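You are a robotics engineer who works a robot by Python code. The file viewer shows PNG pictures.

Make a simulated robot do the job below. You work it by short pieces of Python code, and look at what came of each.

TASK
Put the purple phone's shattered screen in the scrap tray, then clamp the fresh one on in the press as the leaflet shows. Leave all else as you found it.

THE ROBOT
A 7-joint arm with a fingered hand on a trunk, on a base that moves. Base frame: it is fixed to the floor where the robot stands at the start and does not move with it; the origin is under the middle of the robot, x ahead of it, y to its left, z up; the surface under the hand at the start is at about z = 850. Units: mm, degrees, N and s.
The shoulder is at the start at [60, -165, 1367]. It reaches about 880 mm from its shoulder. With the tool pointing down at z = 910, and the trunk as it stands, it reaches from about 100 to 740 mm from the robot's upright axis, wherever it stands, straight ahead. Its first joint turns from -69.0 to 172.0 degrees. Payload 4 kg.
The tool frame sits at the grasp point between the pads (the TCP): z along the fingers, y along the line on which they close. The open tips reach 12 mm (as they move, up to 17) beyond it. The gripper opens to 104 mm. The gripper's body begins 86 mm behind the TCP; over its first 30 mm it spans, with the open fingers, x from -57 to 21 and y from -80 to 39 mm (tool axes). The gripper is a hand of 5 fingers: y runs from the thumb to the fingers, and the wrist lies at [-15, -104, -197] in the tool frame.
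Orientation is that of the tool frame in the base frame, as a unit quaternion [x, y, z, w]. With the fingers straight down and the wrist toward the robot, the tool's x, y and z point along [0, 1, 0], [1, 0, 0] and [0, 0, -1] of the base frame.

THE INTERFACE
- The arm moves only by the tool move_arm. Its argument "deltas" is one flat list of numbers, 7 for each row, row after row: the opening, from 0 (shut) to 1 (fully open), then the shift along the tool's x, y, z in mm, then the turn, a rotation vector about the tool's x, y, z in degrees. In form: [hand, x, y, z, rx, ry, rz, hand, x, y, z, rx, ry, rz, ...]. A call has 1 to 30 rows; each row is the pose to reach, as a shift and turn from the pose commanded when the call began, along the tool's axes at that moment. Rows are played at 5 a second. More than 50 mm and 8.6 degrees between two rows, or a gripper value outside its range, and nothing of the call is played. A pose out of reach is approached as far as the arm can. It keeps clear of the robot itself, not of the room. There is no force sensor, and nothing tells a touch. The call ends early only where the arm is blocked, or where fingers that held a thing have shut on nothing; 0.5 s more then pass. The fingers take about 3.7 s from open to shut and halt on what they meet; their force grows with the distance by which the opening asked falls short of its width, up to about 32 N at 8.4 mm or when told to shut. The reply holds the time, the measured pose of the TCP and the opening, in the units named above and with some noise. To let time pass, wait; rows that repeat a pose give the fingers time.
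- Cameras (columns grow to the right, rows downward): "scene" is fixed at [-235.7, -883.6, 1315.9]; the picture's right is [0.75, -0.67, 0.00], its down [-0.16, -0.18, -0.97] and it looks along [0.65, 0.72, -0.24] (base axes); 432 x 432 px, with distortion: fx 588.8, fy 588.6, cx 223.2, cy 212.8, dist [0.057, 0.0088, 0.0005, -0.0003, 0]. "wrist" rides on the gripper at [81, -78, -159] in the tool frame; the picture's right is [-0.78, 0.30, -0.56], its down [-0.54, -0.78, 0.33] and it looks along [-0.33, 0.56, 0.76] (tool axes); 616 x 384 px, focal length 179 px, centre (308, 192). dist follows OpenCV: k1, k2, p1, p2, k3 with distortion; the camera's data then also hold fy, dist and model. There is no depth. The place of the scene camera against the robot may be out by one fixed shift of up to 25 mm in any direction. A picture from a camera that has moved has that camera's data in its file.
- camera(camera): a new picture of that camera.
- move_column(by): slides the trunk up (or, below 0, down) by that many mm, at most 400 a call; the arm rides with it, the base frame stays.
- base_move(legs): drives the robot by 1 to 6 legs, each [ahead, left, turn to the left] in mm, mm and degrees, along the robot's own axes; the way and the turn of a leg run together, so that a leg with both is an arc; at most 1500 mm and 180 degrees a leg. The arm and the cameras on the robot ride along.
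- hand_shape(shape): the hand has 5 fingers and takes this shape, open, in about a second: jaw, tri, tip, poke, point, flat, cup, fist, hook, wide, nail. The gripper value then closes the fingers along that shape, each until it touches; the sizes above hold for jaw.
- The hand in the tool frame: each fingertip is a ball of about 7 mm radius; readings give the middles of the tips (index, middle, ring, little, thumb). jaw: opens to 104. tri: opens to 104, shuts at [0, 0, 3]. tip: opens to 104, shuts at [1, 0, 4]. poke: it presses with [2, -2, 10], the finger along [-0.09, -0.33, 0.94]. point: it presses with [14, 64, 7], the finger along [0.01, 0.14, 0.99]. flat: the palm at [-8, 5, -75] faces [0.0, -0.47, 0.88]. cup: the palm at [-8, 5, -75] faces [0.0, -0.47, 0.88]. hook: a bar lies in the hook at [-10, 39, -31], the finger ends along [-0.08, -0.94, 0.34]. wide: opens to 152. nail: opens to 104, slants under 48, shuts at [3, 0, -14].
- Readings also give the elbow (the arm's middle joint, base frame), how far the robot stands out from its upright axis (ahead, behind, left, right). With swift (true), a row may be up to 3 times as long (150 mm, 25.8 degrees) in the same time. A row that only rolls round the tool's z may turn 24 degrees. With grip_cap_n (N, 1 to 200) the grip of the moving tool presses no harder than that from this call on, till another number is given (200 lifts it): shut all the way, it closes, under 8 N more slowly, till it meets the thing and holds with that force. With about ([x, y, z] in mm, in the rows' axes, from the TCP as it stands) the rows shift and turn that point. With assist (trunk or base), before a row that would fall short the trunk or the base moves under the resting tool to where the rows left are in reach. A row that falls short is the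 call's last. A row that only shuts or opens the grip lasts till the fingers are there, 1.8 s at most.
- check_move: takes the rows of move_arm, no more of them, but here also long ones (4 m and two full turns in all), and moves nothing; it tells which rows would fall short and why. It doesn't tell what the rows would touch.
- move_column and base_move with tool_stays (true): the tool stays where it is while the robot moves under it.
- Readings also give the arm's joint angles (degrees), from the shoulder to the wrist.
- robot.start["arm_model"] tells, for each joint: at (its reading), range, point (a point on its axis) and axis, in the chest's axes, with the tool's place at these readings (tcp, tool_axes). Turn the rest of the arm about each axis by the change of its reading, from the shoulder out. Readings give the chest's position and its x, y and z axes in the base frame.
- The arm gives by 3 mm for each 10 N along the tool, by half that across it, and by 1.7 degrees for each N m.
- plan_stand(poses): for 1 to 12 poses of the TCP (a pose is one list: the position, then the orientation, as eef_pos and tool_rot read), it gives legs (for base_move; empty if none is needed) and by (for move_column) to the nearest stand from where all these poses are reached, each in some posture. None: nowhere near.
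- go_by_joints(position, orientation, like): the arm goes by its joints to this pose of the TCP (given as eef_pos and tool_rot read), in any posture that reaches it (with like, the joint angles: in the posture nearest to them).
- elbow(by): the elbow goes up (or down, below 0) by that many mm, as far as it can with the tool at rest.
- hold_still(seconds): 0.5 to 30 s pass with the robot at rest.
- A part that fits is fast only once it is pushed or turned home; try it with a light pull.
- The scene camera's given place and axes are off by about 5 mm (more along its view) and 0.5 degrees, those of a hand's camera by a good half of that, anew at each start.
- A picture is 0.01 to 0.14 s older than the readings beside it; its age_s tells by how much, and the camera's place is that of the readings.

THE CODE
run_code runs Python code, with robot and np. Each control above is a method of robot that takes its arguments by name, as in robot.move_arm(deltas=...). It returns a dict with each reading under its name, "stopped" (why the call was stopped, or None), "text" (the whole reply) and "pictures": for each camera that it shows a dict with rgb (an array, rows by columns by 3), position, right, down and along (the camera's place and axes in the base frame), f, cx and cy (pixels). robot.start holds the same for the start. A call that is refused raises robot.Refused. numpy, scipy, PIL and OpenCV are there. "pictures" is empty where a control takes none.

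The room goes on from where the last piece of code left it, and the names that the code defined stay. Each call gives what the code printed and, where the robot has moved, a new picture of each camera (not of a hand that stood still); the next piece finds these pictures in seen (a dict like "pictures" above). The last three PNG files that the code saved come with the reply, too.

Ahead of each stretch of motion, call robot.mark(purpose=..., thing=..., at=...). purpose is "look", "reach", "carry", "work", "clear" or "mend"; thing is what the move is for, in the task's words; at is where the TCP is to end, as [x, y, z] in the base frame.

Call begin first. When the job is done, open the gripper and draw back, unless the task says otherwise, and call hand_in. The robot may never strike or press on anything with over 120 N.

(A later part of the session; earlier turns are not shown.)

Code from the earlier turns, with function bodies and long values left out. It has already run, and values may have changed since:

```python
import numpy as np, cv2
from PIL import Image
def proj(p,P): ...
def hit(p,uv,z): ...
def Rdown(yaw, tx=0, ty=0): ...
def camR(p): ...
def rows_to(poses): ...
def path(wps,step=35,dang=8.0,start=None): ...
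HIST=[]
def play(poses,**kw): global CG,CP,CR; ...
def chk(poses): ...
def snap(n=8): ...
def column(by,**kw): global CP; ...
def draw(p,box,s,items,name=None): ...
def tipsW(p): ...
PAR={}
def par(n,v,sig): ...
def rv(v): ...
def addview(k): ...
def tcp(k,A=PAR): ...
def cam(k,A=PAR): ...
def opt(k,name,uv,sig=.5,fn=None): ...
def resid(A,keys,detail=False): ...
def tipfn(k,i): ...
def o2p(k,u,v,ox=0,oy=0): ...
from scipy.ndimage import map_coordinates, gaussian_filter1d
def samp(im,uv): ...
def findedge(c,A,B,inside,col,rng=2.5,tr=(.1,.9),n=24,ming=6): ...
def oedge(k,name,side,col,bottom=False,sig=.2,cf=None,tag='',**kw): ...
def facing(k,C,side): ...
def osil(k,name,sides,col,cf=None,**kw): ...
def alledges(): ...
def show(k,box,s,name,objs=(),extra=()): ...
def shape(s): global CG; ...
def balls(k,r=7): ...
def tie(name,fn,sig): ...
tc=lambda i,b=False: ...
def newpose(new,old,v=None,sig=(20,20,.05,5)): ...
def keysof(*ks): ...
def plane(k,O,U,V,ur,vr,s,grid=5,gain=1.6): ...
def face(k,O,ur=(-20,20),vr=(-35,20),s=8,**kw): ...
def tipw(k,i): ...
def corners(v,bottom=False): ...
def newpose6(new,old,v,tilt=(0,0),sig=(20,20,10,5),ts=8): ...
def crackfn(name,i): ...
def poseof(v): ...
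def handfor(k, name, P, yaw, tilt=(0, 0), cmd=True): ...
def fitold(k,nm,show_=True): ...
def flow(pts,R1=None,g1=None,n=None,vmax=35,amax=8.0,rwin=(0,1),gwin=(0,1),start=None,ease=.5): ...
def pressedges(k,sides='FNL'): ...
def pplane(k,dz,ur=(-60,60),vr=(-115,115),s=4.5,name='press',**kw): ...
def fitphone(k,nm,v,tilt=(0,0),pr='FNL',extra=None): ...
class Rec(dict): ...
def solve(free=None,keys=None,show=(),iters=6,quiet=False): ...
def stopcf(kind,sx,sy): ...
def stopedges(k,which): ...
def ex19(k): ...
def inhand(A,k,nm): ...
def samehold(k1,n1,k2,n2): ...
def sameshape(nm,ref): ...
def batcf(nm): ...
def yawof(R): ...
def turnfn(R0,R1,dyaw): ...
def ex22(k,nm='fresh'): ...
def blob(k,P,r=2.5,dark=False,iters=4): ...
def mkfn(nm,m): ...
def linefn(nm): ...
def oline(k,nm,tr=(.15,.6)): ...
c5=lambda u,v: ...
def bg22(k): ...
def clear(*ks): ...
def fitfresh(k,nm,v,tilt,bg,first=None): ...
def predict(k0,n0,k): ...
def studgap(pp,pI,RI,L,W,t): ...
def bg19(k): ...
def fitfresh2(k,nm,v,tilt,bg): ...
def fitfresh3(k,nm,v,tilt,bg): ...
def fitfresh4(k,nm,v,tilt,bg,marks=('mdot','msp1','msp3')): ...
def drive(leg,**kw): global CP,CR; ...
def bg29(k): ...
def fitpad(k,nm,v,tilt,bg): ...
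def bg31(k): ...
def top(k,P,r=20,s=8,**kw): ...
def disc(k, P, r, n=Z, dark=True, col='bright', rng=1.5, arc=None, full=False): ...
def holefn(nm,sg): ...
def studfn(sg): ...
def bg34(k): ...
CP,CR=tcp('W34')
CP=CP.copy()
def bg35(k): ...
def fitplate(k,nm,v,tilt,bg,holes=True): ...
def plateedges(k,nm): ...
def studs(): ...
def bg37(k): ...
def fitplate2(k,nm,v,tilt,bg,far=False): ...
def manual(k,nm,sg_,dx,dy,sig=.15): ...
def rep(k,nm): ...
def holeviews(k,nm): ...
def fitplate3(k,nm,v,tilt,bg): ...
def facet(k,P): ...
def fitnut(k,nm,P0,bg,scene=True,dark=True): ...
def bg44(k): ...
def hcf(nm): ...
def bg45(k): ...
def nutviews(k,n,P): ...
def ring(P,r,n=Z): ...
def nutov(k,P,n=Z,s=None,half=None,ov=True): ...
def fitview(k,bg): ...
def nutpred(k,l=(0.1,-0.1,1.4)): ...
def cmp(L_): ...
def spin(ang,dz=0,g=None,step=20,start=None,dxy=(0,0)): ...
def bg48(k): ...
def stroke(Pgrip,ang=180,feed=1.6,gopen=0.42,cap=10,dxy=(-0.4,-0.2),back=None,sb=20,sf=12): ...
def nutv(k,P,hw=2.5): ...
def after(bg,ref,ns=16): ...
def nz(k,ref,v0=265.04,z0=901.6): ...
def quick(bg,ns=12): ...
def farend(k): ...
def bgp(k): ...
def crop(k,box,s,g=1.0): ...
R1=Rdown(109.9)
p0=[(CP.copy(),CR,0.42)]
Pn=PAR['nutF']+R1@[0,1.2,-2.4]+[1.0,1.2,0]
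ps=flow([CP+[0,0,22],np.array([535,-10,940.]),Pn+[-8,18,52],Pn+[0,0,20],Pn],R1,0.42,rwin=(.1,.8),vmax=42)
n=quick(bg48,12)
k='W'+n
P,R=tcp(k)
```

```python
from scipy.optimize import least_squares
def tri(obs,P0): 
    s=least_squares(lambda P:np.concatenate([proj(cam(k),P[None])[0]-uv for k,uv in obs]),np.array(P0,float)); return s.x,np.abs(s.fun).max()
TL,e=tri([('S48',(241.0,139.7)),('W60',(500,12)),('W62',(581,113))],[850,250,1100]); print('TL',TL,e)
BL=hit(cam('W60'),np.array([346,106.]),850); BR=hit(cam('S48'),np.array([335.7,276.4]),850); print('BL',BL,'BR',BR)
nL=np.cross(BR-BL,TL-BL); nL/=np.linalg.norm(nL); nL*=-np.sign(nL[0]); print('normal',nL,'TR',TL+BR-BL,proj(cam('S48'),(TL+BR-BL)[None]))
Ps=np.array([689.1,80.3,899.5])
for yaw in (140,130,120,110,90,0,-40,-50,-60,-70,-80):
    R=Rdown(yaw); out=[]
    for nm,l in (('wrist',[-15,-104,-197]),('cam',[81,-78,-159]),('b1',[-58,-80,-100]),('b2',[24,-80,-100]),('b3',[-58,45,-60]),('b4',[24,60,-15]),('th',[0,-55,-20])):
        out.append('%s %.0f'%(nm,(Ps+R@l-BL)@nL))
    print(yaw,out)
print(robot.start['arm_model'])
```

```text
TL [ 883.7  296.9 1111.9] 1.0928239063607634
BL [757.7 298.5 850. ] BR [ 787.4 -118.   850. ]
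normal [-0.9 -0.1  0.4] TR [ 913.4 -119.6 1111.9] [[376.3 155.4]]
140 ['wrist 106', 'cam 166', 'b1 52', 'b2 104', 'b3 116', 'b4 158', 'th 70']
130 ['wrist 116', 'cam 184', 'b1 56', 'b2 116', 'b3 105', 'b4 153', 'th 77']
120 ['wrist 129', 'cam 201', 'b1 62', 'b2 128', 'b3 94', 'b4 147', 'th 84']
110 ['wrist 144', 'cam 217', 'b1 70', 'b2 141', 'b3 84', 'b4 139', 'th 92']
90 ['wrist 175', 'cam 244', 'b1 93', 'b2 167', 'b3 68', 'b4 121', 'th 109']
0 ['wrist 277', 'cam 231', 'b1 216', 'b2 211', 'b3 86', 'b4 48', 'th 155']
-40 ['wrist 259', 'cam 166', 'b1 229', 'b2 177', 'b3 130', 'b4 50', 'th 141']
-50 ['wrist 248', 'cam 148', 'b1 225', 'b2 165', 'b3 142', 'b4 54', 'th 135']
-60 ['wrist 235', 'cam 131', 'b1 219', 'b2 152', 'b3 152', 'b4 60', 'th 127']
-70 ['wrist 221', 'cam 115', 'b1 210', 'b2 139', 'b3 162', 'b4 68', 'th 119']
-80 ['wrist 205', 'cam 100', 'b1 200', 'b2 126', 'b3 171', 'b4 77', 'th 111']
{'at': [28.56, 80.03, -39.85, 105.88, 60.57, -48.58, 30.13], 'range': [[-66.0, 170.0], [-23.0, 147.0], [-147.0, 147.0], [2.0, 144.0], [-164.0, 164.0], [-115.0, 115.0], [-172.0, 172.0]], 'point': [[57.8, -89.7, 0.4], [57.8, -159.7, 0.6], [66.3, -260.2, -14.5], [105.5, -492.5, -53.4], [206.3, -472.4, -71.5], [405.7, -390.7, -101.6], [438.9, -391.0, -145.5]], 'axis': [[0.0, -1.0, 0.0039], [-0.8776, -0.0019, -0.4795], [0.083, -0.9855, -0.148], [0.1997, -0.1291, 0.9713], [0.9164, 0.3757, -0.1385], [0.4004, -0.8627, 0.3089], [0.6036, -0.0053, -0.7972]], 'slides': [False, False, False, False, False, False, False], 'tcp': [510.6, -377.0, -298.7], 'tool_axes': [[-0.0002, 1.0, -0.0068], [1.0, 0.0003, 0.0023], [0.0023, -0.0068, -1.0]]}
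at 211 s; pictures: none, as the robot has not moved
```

```python
R2=Rdown(120); Ph=PAR['stipF']+[0.5,1.4,0]; Ph[2]=915.6
p0=[(CP+[0,0,0.3],CR,0.42),(CP+[0,0,0.3],CR,0.0)][1:]; p0=[(CP.copy(),CR,0.0)]
ps=p0+flow([CP+[0,0,22],np.array([662,-150,925.]),Ph+[-4,-35,12],Ph],R2,0.0,rwin=(.2,.85),vmax=38,start=p0[-1],ease=.7)
print(len(ps),[p[0].round(0).tolist() for p in ps])
test=[ps[5],ps[10],ps[-1],(Ph-[0,0,14],R2,0.)]; test+=spin(180,step=12,start=test[-1]); t=robot.check_move(deltas=rows_to(test))['text']; print(t)
t2=robot.check_move(deltas=rows_to(ps))['text']; print(t2)
if t2.startswith('every'):
    robot.mark(purpose='carry',thing='second nut of the press',at=[float(x) for x in Ph.round(1)])
    r=play(ps,grip_cap_n=10)
    n=quick(bg48,12); k='W'+n
    show(k,(188,112,388,312),5,'a.png',objs=['plate42','press'])
    show('S'+n,(205,205,285,285),12,'b.png')
```

```text
21 [[654.0, -227.0, 870.0], [654.0, -227.0, 874.0], [654.0, -227.0, 878.0], [654.0, -227.0, 884.0], [654.0, -227.0, 891.0], [654.0, -223.0, 899.0], [656.0, -210.0, 908.0], [658.0, -187.0, 918.0], [661.0, -158.0, 924.0], [664.0, -130.0, 926.0], [668.0, -96.0, 926.0], [673.0, -59.0, 927.0], [677.0, -24.0, 927.0], [681.0, 6.0, 927.0], [684.0, 30.0, 928.0], [686.0, 48.0, 928.0], [687.0, 60.0, 926.0], [688.0, 68.0, 922.0], [689.0, 74.0, 919.0], [689.0, 78.0, 917.0], [690.0, 82.0, 916.0]]
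every row is in reach
fingertips at the last pose, as now bent (base frame): [[711.0, 60.0, 897.0], [696.0, 51.0, 897.0], [664.0, 74.0, 957.0], [654.0, 70.0, 963.0], [674.0, 107.0, 898.0]]
every row is in reach
fingertips at the last pose, as now bent (base frame): [[668.0, 102.0, 911.0], [683.0, 110.0, 911.0], [714.0, 87.0, 971.0], [724.0, 92.0, 977.0], [704.0, 55.0, 912.0]]
t 216.6 pos [689.6, 80.9, 915.7] rot [-0.257, 0.966, -0.001, 0.002] w 17.2 stopped None
  q [87.0, 26.6, -107.7, 61.6, 135.6, -69.9, -94.0] base [108.1, 91.1, 4.8] chest [109.2, 88.8, 1235.1]
  rows 21 meas-cmd [ 0.  -0.8  0.1] [-0.05, -0.25, -0.2]
  tips [[9.4, 15.4, 3.4], [-8.8, 14.7, 3.9], [-25.8, -4.6, -66.1], [-37.0, -6.0, -69.8], [-0.6, -19.8, 2.5]]
view 63
at 217 s; pictures: scene, wrist, a.png, b.png
```

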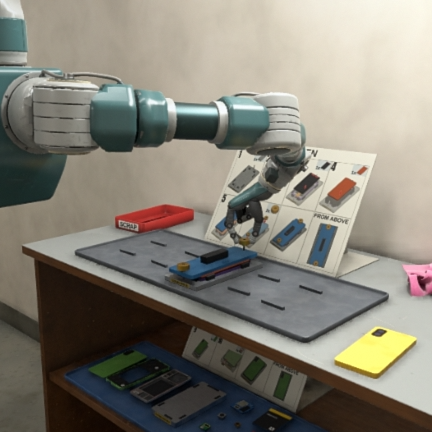

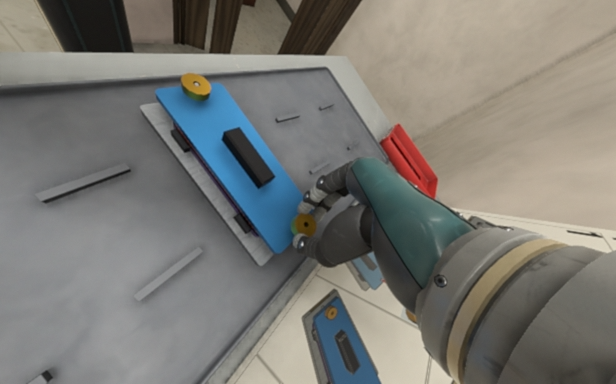

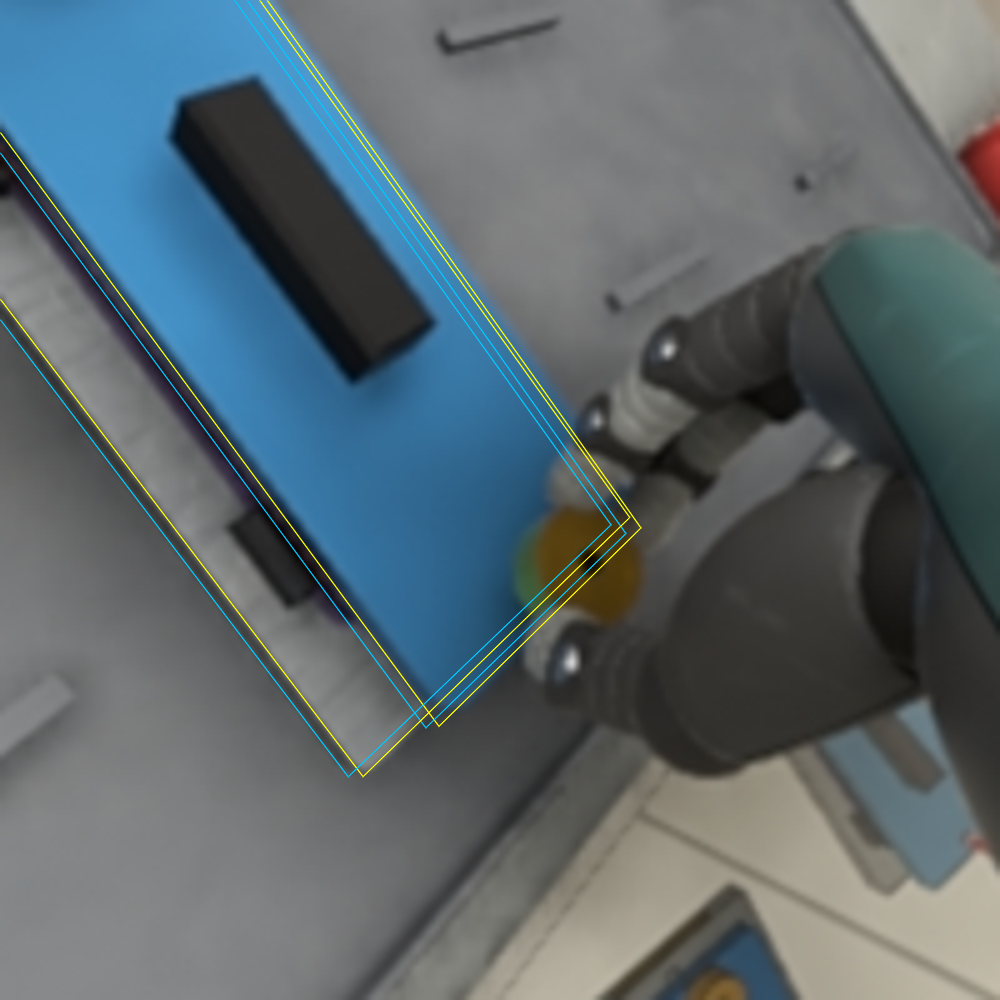

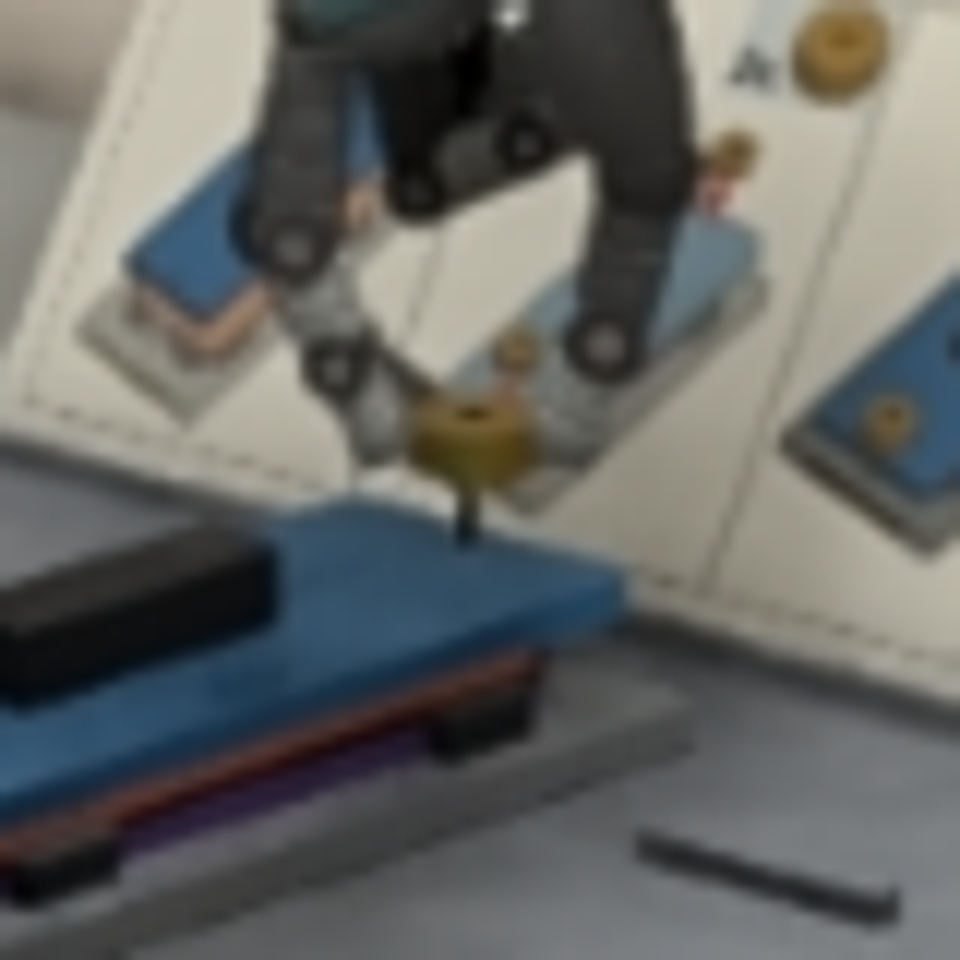

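```python
def bg63(k):
    oedge(k,'press','R','bright',sig=.15,n=40,tr=(.05,.95),rng=2.0); oedge(k,'press','F','bright',tr=(.8,.93),n=10,rng=2.5); oedge(k,'press','N','bright',tr=(.07,.18),n=10,rng=2.5)
    stopedges(k,[('s',-1,-1,'R'),('s',1,-1,'R')])
    opt(k,'stipN',blob(k,PAR['stipN'],2.5),.4)
fitnut('W63','nut63',nutpred('W63'),bg63)
print(PAR['nut63']-PAR['stipF'])
nutviews('W63','stipF',PAR['nut63'])
show('W63',(128,62,338,282),5,'b.png',objs=['press'])
Image.fromarray(np.hstack([nutov('W45',PAR['nut45']),nutov('W63',PAR['nut63']),nutov('S63',PAR['nut63'])])).save('c.png')
```

```text
rms 0.57 n 16 bad []
vW63 [0.13, -0.22, -0.07, -0.01, -0.01, 0.04] +- [0.17, 0.14, 0.25, 0.08, 0.07, 0.05]
nut63 [689.26, 78.63, 913.29] +- [0.26, 0.44, 0.56]
act-cmd [-0.5 -1.8  0.1] in hand [0.54, -1.23, 2.36]
[ 0.2 -1.7 16.8]
at 217 s; pictures: a.png, b.png, c.png
```

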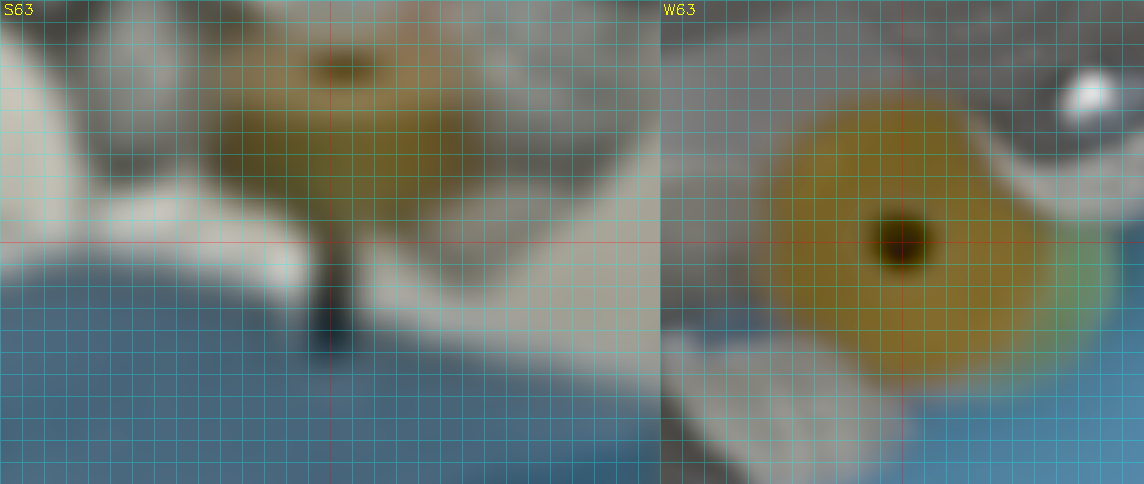

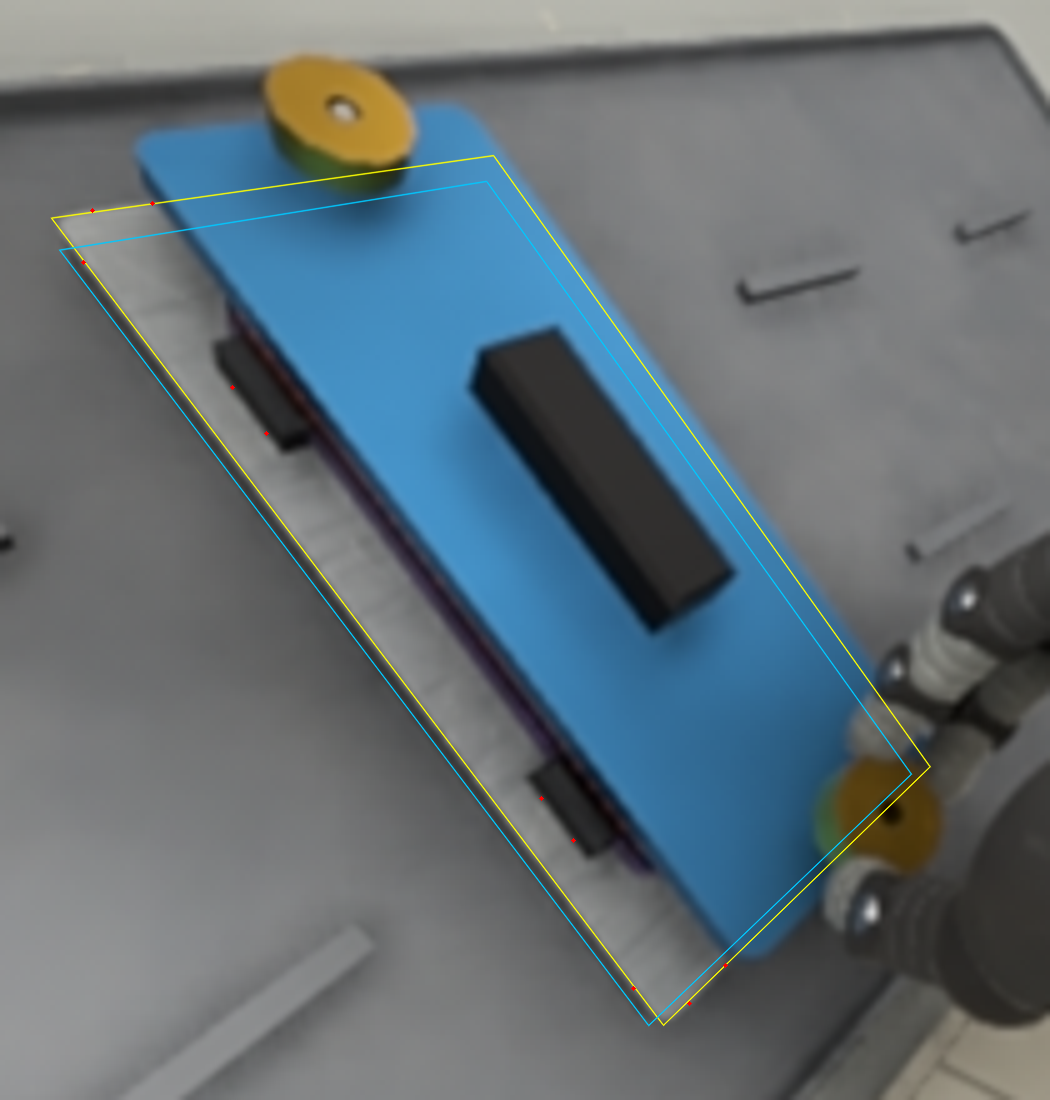

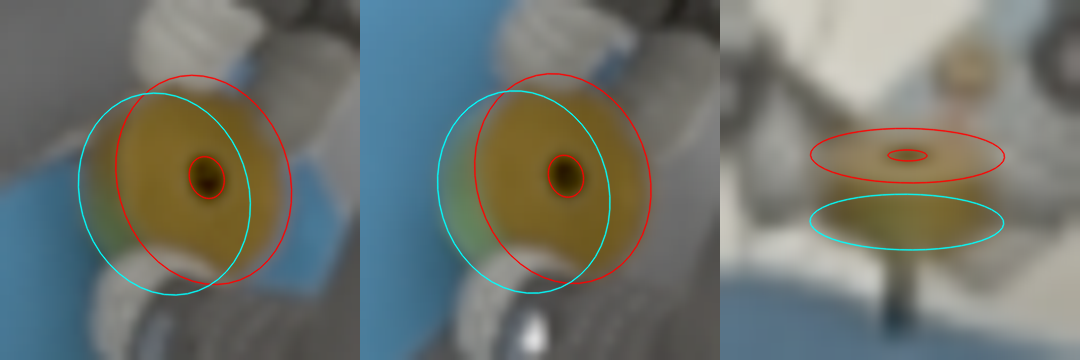

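```python
Pa=CP+[-0.2,1.6,-1.0]; Pb=Pa+[0,0,-4.8]
robot.mark(purpose='carry',thing='second nut of the press',at=[float(x) for x in (Pa+[0,0,-11]).round(1)])
r=play([(CP+[-0.15,1.2,-0.4],CR,0.),(Pa,CR,0.),(Pa+[0,0,-1.4],CR,0.),(Pa+[0,0,-3.0],CR,0.),(Pb,CR,0.)])
n=quick(bg63,12); k='W'+n; fitview(k,bg63)
print(blob('S'+n,nutpred(k,(.5,-1.2,2.4)),1.6,True,3).round(2),proj(cam('S'+n),nutpred(k,(.5,-1.2,2.4))[None]).round(2), nutpred(k,(.5,-1.2,2.4))-PAR['stipF'])
cmp([('63',PAR['nut63']),(n,nutpred(k,(.5,-1.2,2.4)))])
Image.fromarray(np.hstack([face(s_,PAR['stipF'],ur=(-30,30),vr=(-22,22),s=11,grid=2,gain=1.3) for s_ in ('S63','S'+n)])).save('c.png')
```

```text
t 218.0 pos [688.9, 82.4, 909.5] rot [-0.257, 0.966, -0.001, 0.002] w 17.7 stopped None
  q [86.2, 26.2, -107.5, 61.1, 135.3, -69.6, -94.2] base [108.1, 91.1, 4.8] chest [109.2, 88.8, 1235.1]
  rows 5 meas-cmd [-0.5 -0.9 -0.3] [-0.05, -0.25, -0.2]
  tips [[9.2, 12.9, 3.4], [-8.8, 14.7, 3.9], [-25.8, -4.6, -66.1], [-37.0, -6.0, -69.8], [-0.6, -19.8, 2.5]]
view 64
rms 0.49 n 12 bad []
vW64 [0.19, 0.16, -0.34, 0.01, -0.06, 0.08] +- [0.16, 0.14, 0.25, 0.08, 0.07, 0.05]
tcp [688.68, 82.44, 909.96] act-cmd [-0.72, -0.89, 0.16]
[242.2 244. ] [[243.1 241.1]] [-0.2  0.8 11. ]
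at 219 s; pictures: scene, wrist, a.png, b.png, c.png
```

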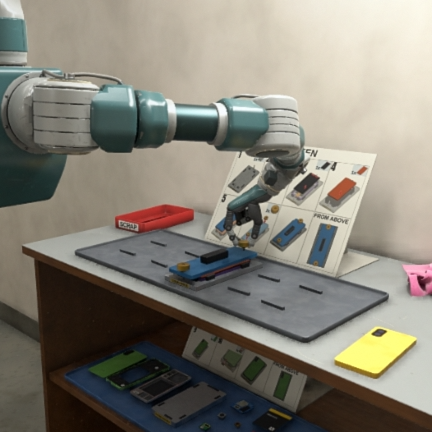

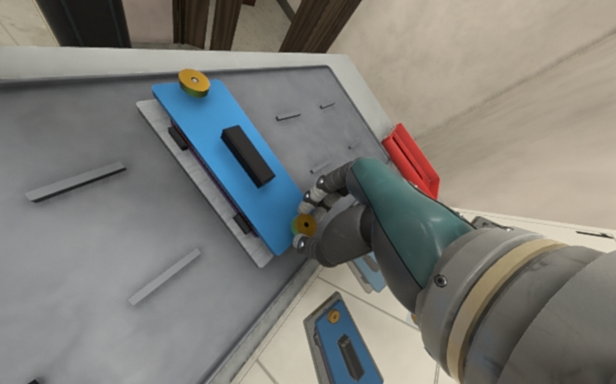

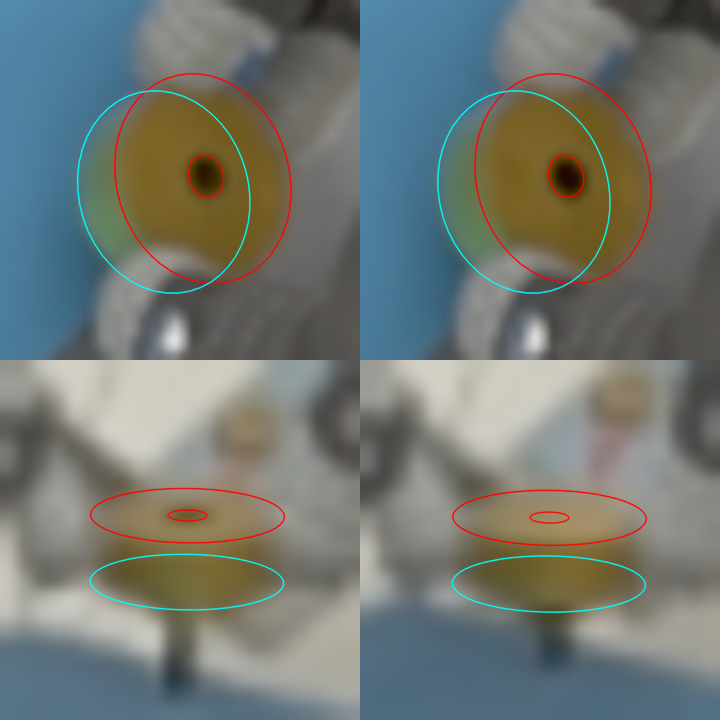

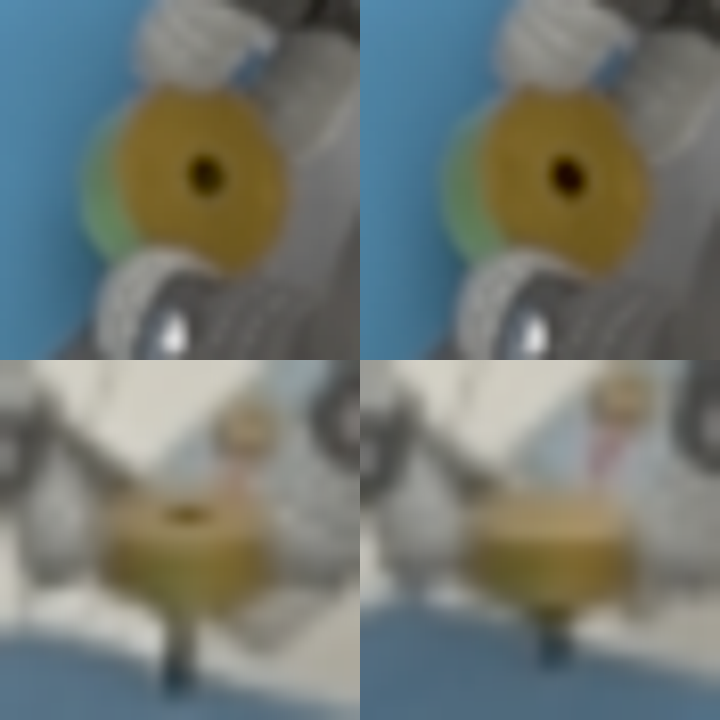

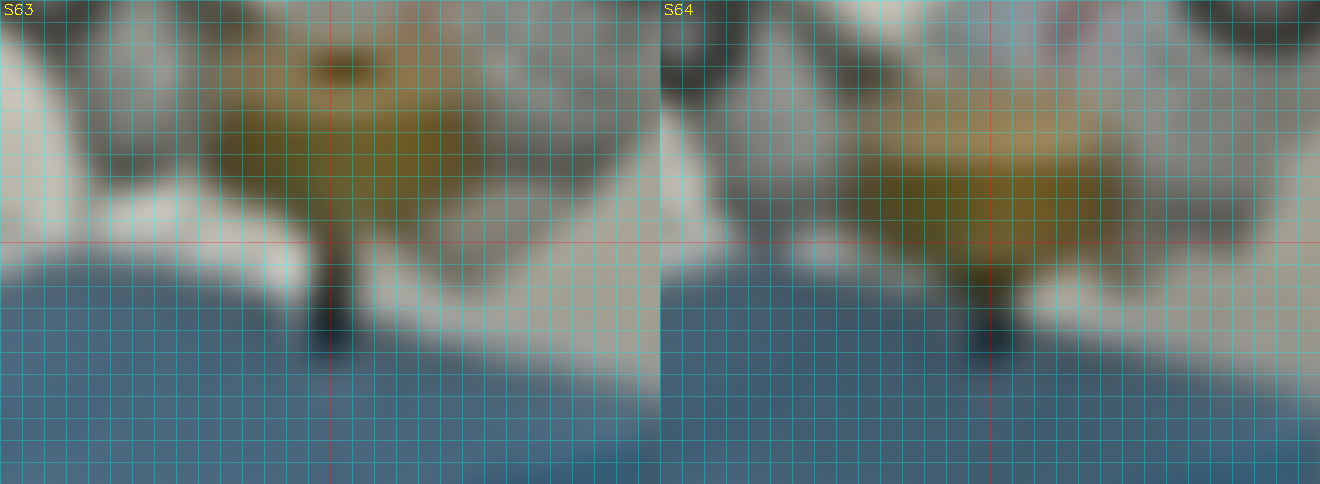

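```python
l=np.array([.4,-1.0,0]); CF=PAR['stipF']+[0.6,1.2,0]
Pa=CF-CR@l; Pa[2]=903.2; Pe=CF-Rdown(-60)@l; Pe[2]=902.4; print(CP,Pa,Pe)
robot.mark(purpose='work',thing='second nut of the press',at=[float(x) for x in Pe.round(1)])
p0=path([(Pa,CR,0.,1.8)])
ps=p0+spin(180,dz=Pe[2]-Pa[2],step=12,start=p0[-1],dxy=(Pe-Pa)[:2])
t=robot.check_move(deltas=rows_to(ps))['text']; print(t)
if t.startswith('every'):
    r=play(ps)
    n=quick(bg63,12); k='W'+n
    show(k,(208,112,428,332),5,'a.png',objs=['plate42','press'])
    show('S'+n,(205,205,285,285),12,'b.png'); print(farend('S'+n))
```

```text
[689.4  83.3 909.8] [689.5  82.6 903.2] [689.9  80.5 902.4]
every row is in reach
fingertips at the last pose, as now bent (base frame): [[704.0, 72.0, 898.0], [689.0, 62.0, 898.0], [665.0, 71.0, 968.0], [654.0, 66.0, 972.0], [680.0, 97.0, 899.0]]
t 223.6 pos [688.6, 80.1, 903.5] rot [0.966, 0.26, 0.003, 0.002] w 17.5 stopped None
  q [89.0, 15.8, -111.7, 84.5, 64.5, -94.9, 137.5] base [108.0, 91.1, 4.8] chest [108.1, 89.1, 1233.8]
  rows 19 meas-cmd [-1.3 -0.4  1.1] [-0.13, -0.39, 0.13]
  tips [[8.5, 14.8, 4.0], [-8.0, 15.1, 4.0], [-25.8, -4.6, -66.1], [-37.0, -6.0, -69.8], [0.9, -19.8, 3.1]]
view 65
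[-4.75, -6.1]
at 224 s; pictures: scene, wrist, a.png, b.png
```

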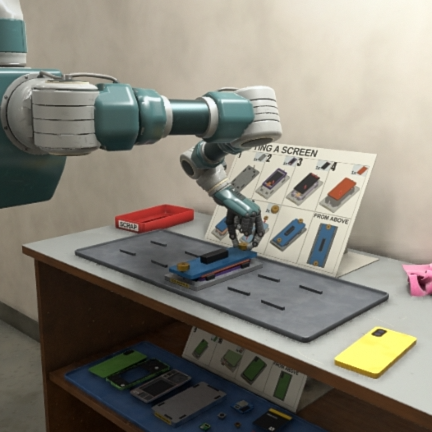

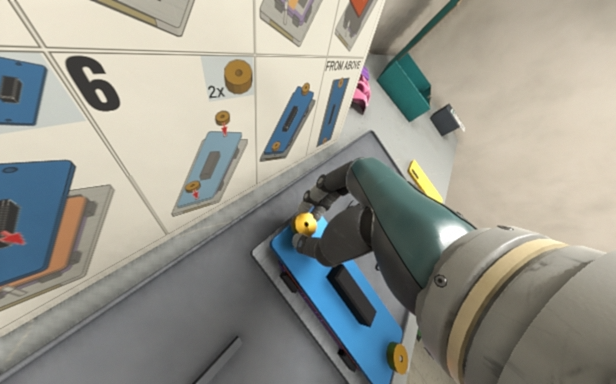

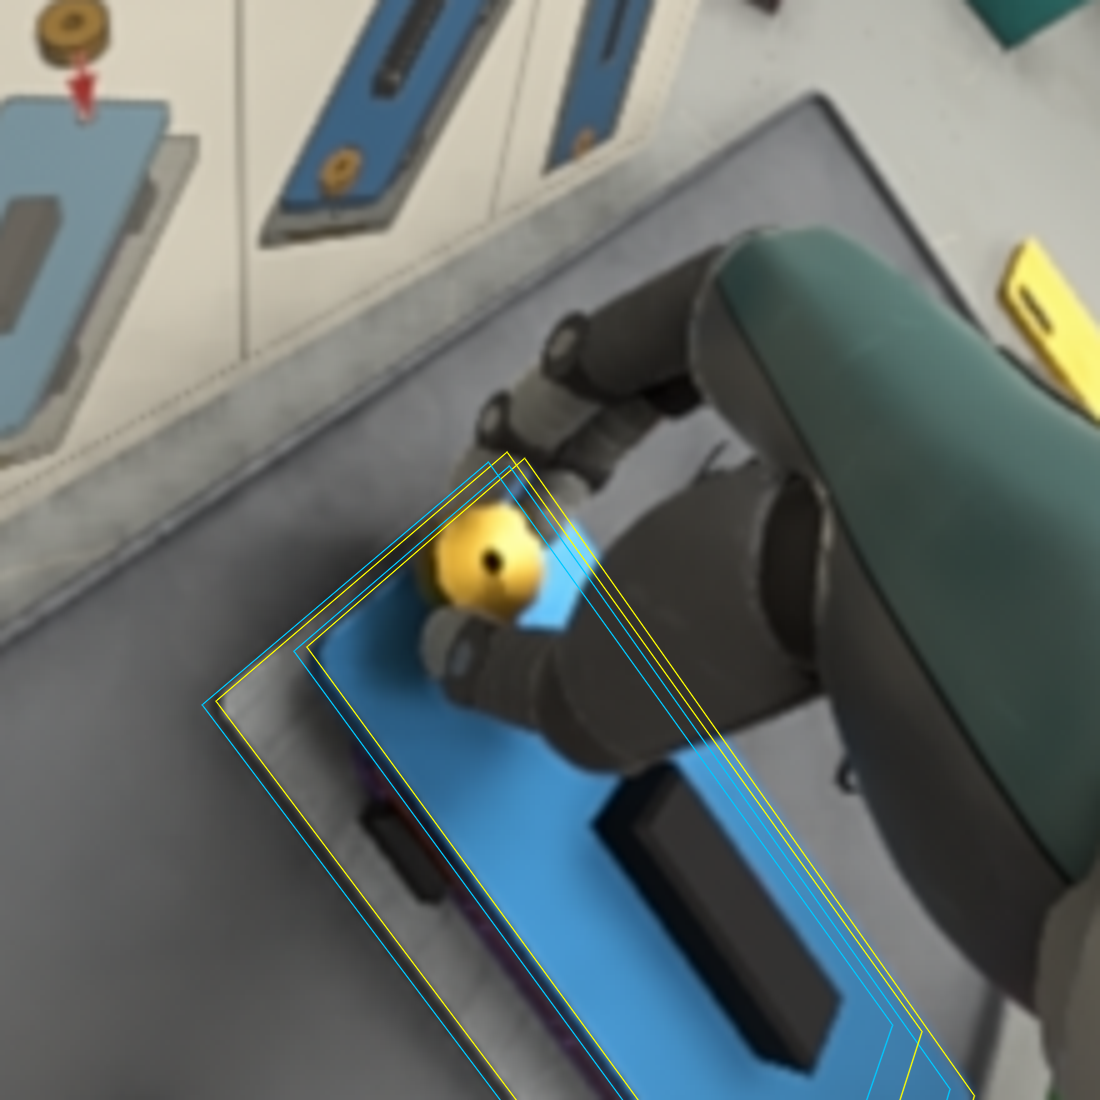

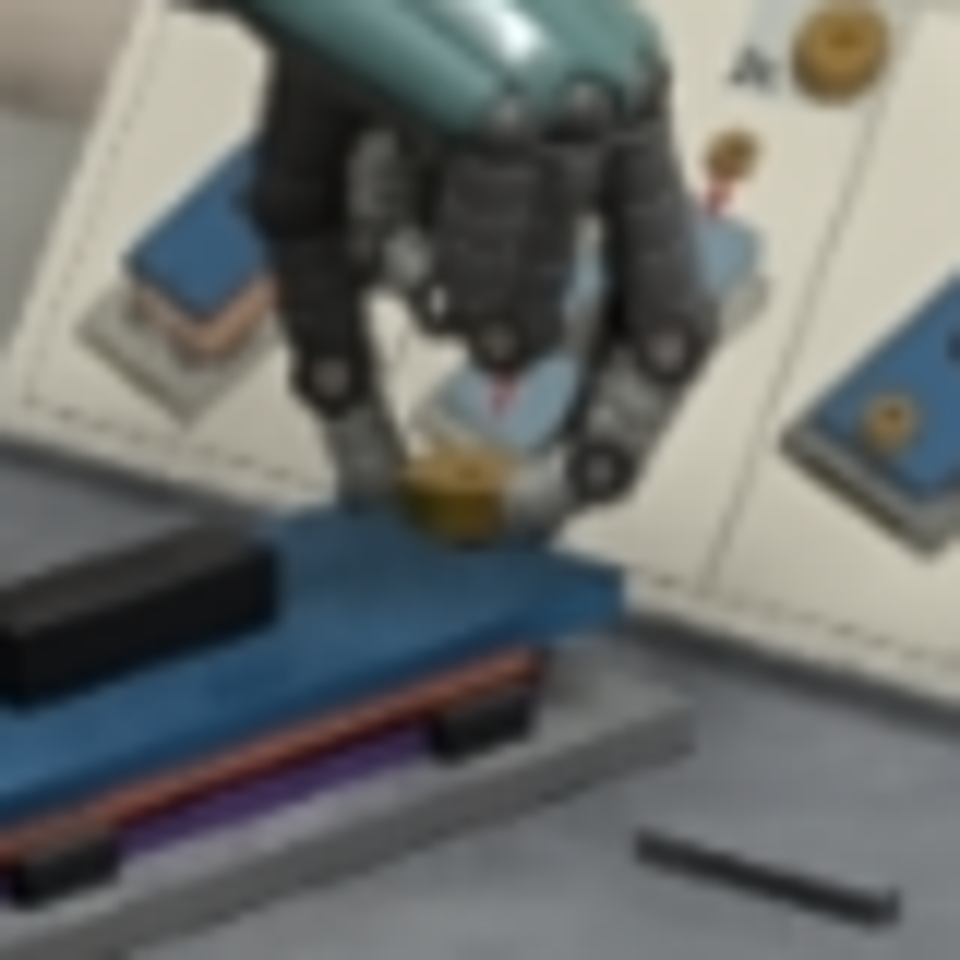

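```python
def bg65(k):
    oedge(k,'press','L','bright',sig=.2,n=40,tr=(.35,.95),rng=2.2); oedge(k,'press','F','bright',tr=(.06,.16),n=10,rng=2.5); stopedges(k,[('s',-1,1,'L'),('s',1,1,'L')])
    opt(k,'stipN',blob(k,PAR['stipN']+[0,0,1.6],3,True),.6,fn=lambda A:A['stipN']+[0,0,1.6])
fitview('W65',bg65)
def nzW(k,P,dark=True):
    c=cam(k); uv=disc(k,hit(c,blob(k,P,3.5,True),P[2]),2.75,rng=1.2)
    s=least_squares(lambda z:proj(c,np.array([[P[0],P[1],z[0]]]))[0]-uv,[P[2]]); return s.x.round(2),s.fun.round(2)
PF=np.array([*PAR['stipF'][:2],901.5])
print(nzW('W65',PF))
def nutv2(k,P,hw=2.0):
    c=cam(k); u,v=proj(c,P[None])[0]; vs=np.arange(v-6,v+12,.05); us=np.arange(u-hw-.5,u+hw-.49,.5); U,V=np.meshgrid(us,vs)
    im=c['rgb'].astype(float); y=map_coordinates(im[...,0]-im[...,2],[V,U],order=3).mean(1); L=map_coordinates(im.mean(-1),[V,U],order=3).mean(1)
    m=(vs>v+.3)&(vs<v+3.5); g=-gaussian_filter1d(L,8,order=1); vt=vs[m][g[m].argmax()]
    i=y.argmax(); b=y[-20:].mean(); vb=np.interp(-(b+y[i])/2,np.maximum.accumulate(-y[i:]),vs[i:])
    m=(vs>v-3.5)&(vs<v+0); g=gaussian_filter1d(y,8,order=1); v0=vs[m][g[m].argmax()]
    return np.round([v0,vt,vb],2).tolist()
print(nutv2('S63',PAR['nut63']),nutv2('S64',PF+[0,0,6]),nutv2('S65',PF))
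for z in (913.3,907.5,901.5,898): print(z,proj(cam('S65'),np.array([[*PF[:2],z]])).round(2).tolist())
show('W65',(130,30,370,230),6,'a.png')
cmp([('63',PAR['nut63']),('64',PF+[0,0,6]),('65',PF)]); Image.open('a.png').save('c.png'); show('W65',(130,30,370,230),6,'a.png')
```

```text
rms 0.97 n 10 bad []
vW65 [-0.06, -0.07, -0.47, 0.01, -0.03, 0.07] +- [0.16, 0.18, 0.38, 0.08, 0.08, 0.06]
tcp [689.19, 79.03, 903.35] act-cmd [-0.66, -1.44, 0.95]
(array([901.6]), array([-0., -0.]))
[237.45, 240.9, 246.69] [239.51, 242.56, 247.5] [241.64, 245.49, 249.53]
913.3 [[243.41, 238.86]]
907.5 [[243.39, 241.21]]
901.5 [[243.37, 243.64]]
898 [[243.35, 245.05]]
at 224 s; pictures: b.png, c.png, a.png
```

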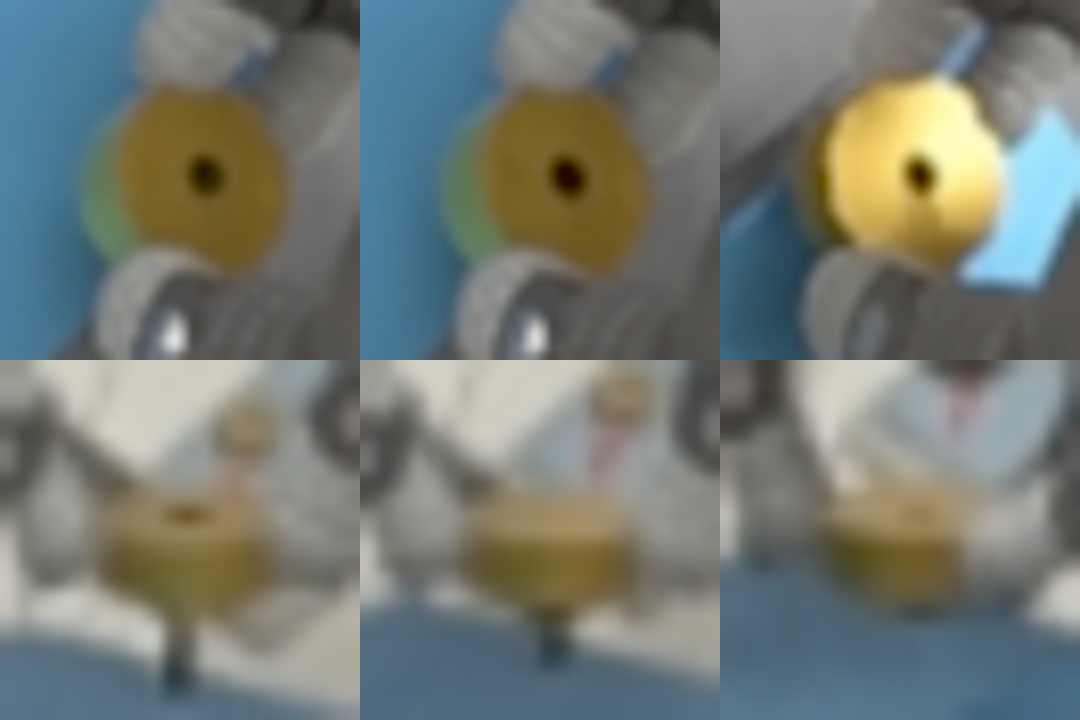

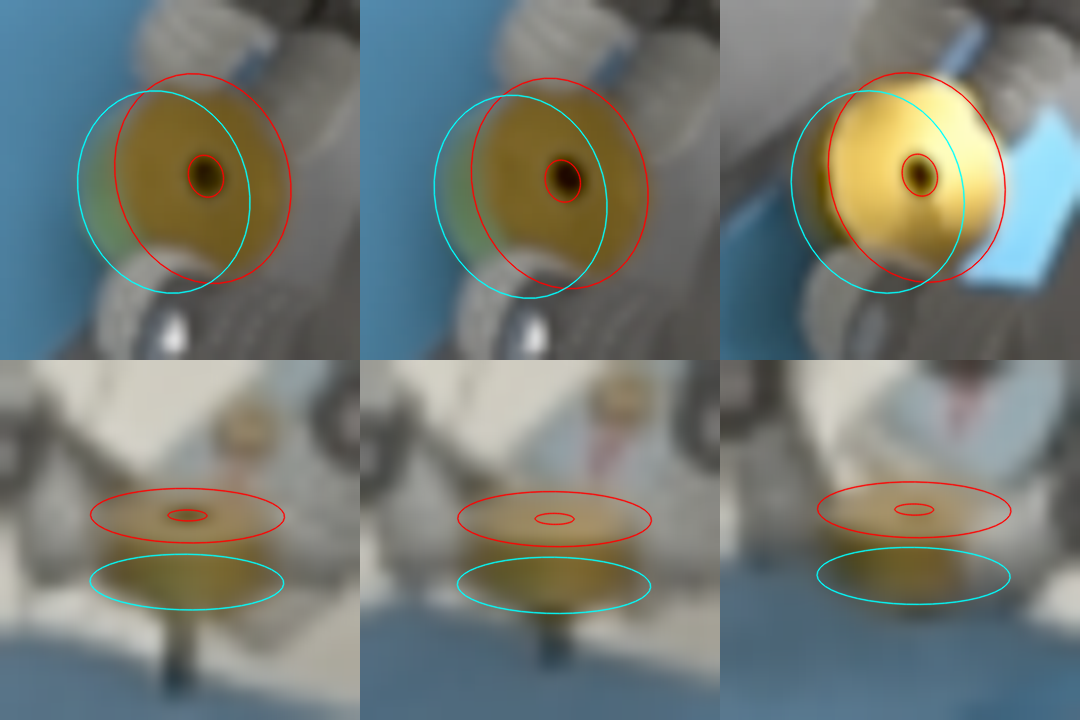

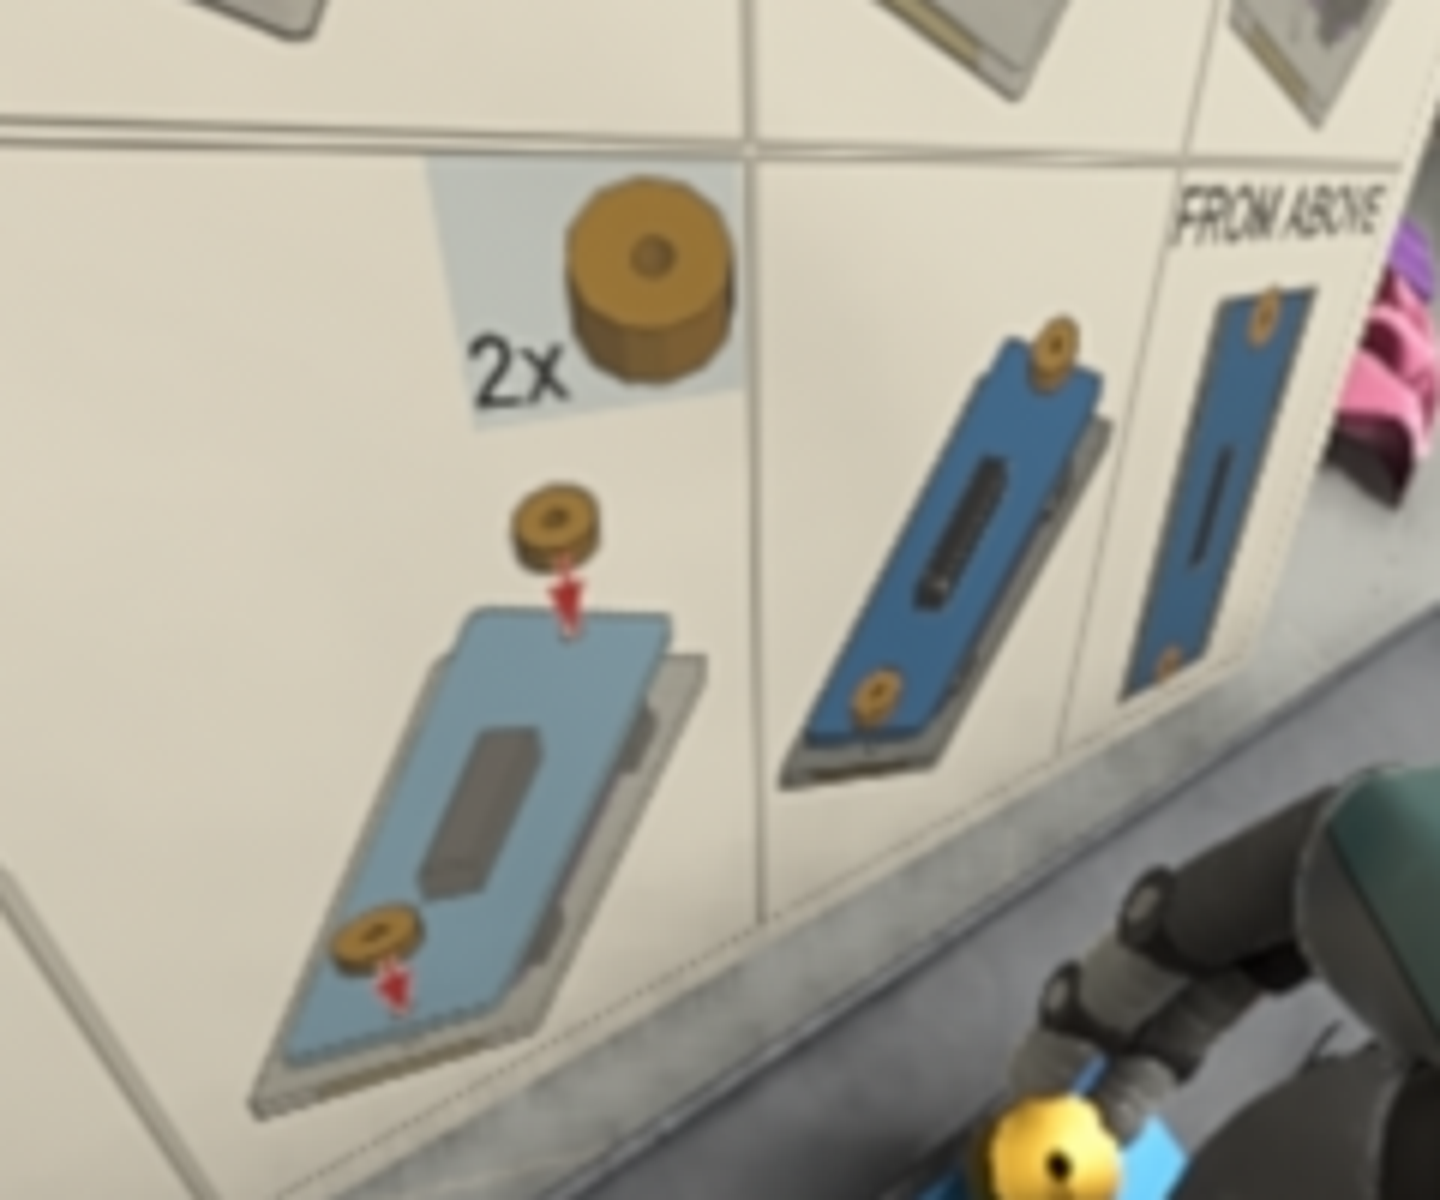

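```python
l=np.array([0,-0.6,0]); Pg=CF-Rdown(120)@l; Pe=CF-Rdown(-60)@l
zF=901.6; LOGF=[]
def farstroke(cap=10,up=2.4):
    global zF,n
    robot.mark(purpose='work',thing='second nut of the press',at=[round(float(Pe[0]),1),round(float(Pe[1]),1),round(zF+up-0.9,1)])
    r=stroke([Pg[0],Pg[1],zF+up],feed=0.9,dxy=(Pe-Pg)[:2],cap=cap); zF-=0.45
    n=quick(bg65,12); PF=np.array([*PAR['stipF'][:2],zF]); fitview('W'+n,bg65)
    LOGF.append((n,round(zF,2),nutv2('S'+n,PF),farend('S'+n),round(nz('S'+n,np.array([496.0,65.6,898])),2))); print('>>>',LOGF[-1]); return r
for i in range(3):
    r=farstroke()
    if r['stopped']: break
PF=np.array([*PAR['stipF'][:2],901.6]); cmp([(str(int(n)-i),PF) for i in (3,2,1,0)])
show('S'+n,(160,205,285,295),10,'c.png')
```

```text
t 232.3 pos [690.0, 80.6, 902.8] rot [0.966, 0.259, 0.0, -0.001] w 18.4 stopped None
  q [79.4, 18.3, -97.4, 84.5, 53.4, -103.6, 132.1] base [108.1, 91.1, 4.8] chest [109.9, 90.2, 1232.8]
  rows 26 meas-cmd [ 0.  -0.4 -0.3] [0.11, 0.03, 0.02]
  tips [[8.5, 14.8, 4.0], [-8.5, 16.3, 3.6], [-25.2, -4.0, -65.0], [-34.9, -5.5, -69.8], [0.0, -18.5, 3.0]]
view 66
rms 0.75 n 10 bad []
vW66 [-0.36, -0.23, -0.21, 0.0, -0.0, 0.1] +- [0.17, 0.18, 0.38, 0.08, 0.08, 0.06]
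tcp [689.78, 79.89, 902.32] act-cmd [-0.22, -1.12, -0.78]
>>> ('66', 901.15, [241.68, 245.68, 249.67], [-4.7, -6.2], np.float64(898.43))
t 240.9 pos [690.2, 80.5, 902.4] rot [0.966, 0.258, -0.002, 0.0] w 20.1 stopped None
  q [74.8, 18.3, -91.0, 84.0, 47.9, -107.4, 128.9] base [108.1, 91.0, 4.8] chest [110.1, 90.0, 1233.2]
  rows 26 meas-cmd [ 0.2 -0.5 -0.2] [-0.06, 0.22, -0.09]
  tips [[8.5, 14.8, 4.0], [-8.5, 16.3, 3.6], [-25.2, -4.0, -65.0], [-37.5, -5.9, -69.8], [0.0, -18.5, 3.0]]
view 67
rms 0.91 n 10 bad []
vW67 [0.0, -0.35, -0.36, 0.0, -0.04, 0.05] +- [0.17, 0.18, 0.38, 0.08, 0.08, 0.06]
tcp [689.78, 80.0, 902.62] act-cmd [-0.22, -1.01, -0.03]
>>> ('67', 900.7, [241.96, 245.81, 249.83], [-4.8, -6.15], np.float64(898.33))
t 250.2 pos [689.1, 80.5, 901.9] rot [0.966, 0.259, 0.003, 0.002] w 20.7 stopped None
  q [71.1, 18.4, -86.2, 84.4, 42.9, -109.7, 126.6] base [108.1, 91.1, 4.8] chest [108.1, 90.2, 1233.5]
  rows 26 meas-cmd [-0.9 -0.5 -0.3] [-0.13, -0.39, 0.02]
  tips [[9.2, 16.0, 4.2], [-9.5, 14.1, 4.1], [-25.6, -4.5, -65.9], [-36.7, -4.8, -69.5], [1.2, -19.2, 2.7]]
view 68
rms 0.57 n 10 bad []
vW68 [-0.14, -0.34, -0.26, 0.0, -0.02, 0.07] +- [0.16, 0.17, 0.38, 0.08, 0.08, 0.06]
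tcp [689.09, 79.57, 901.91] act-cmd [-0.91, -1.44, -0.29]
>>> ('68', 900.25, [242.14, 245.99, 250.15], [-5.7, -6.5], np.float64(898.36))
at 250 s; pictures: scene, wrist, a.png, b.png, c.png
```

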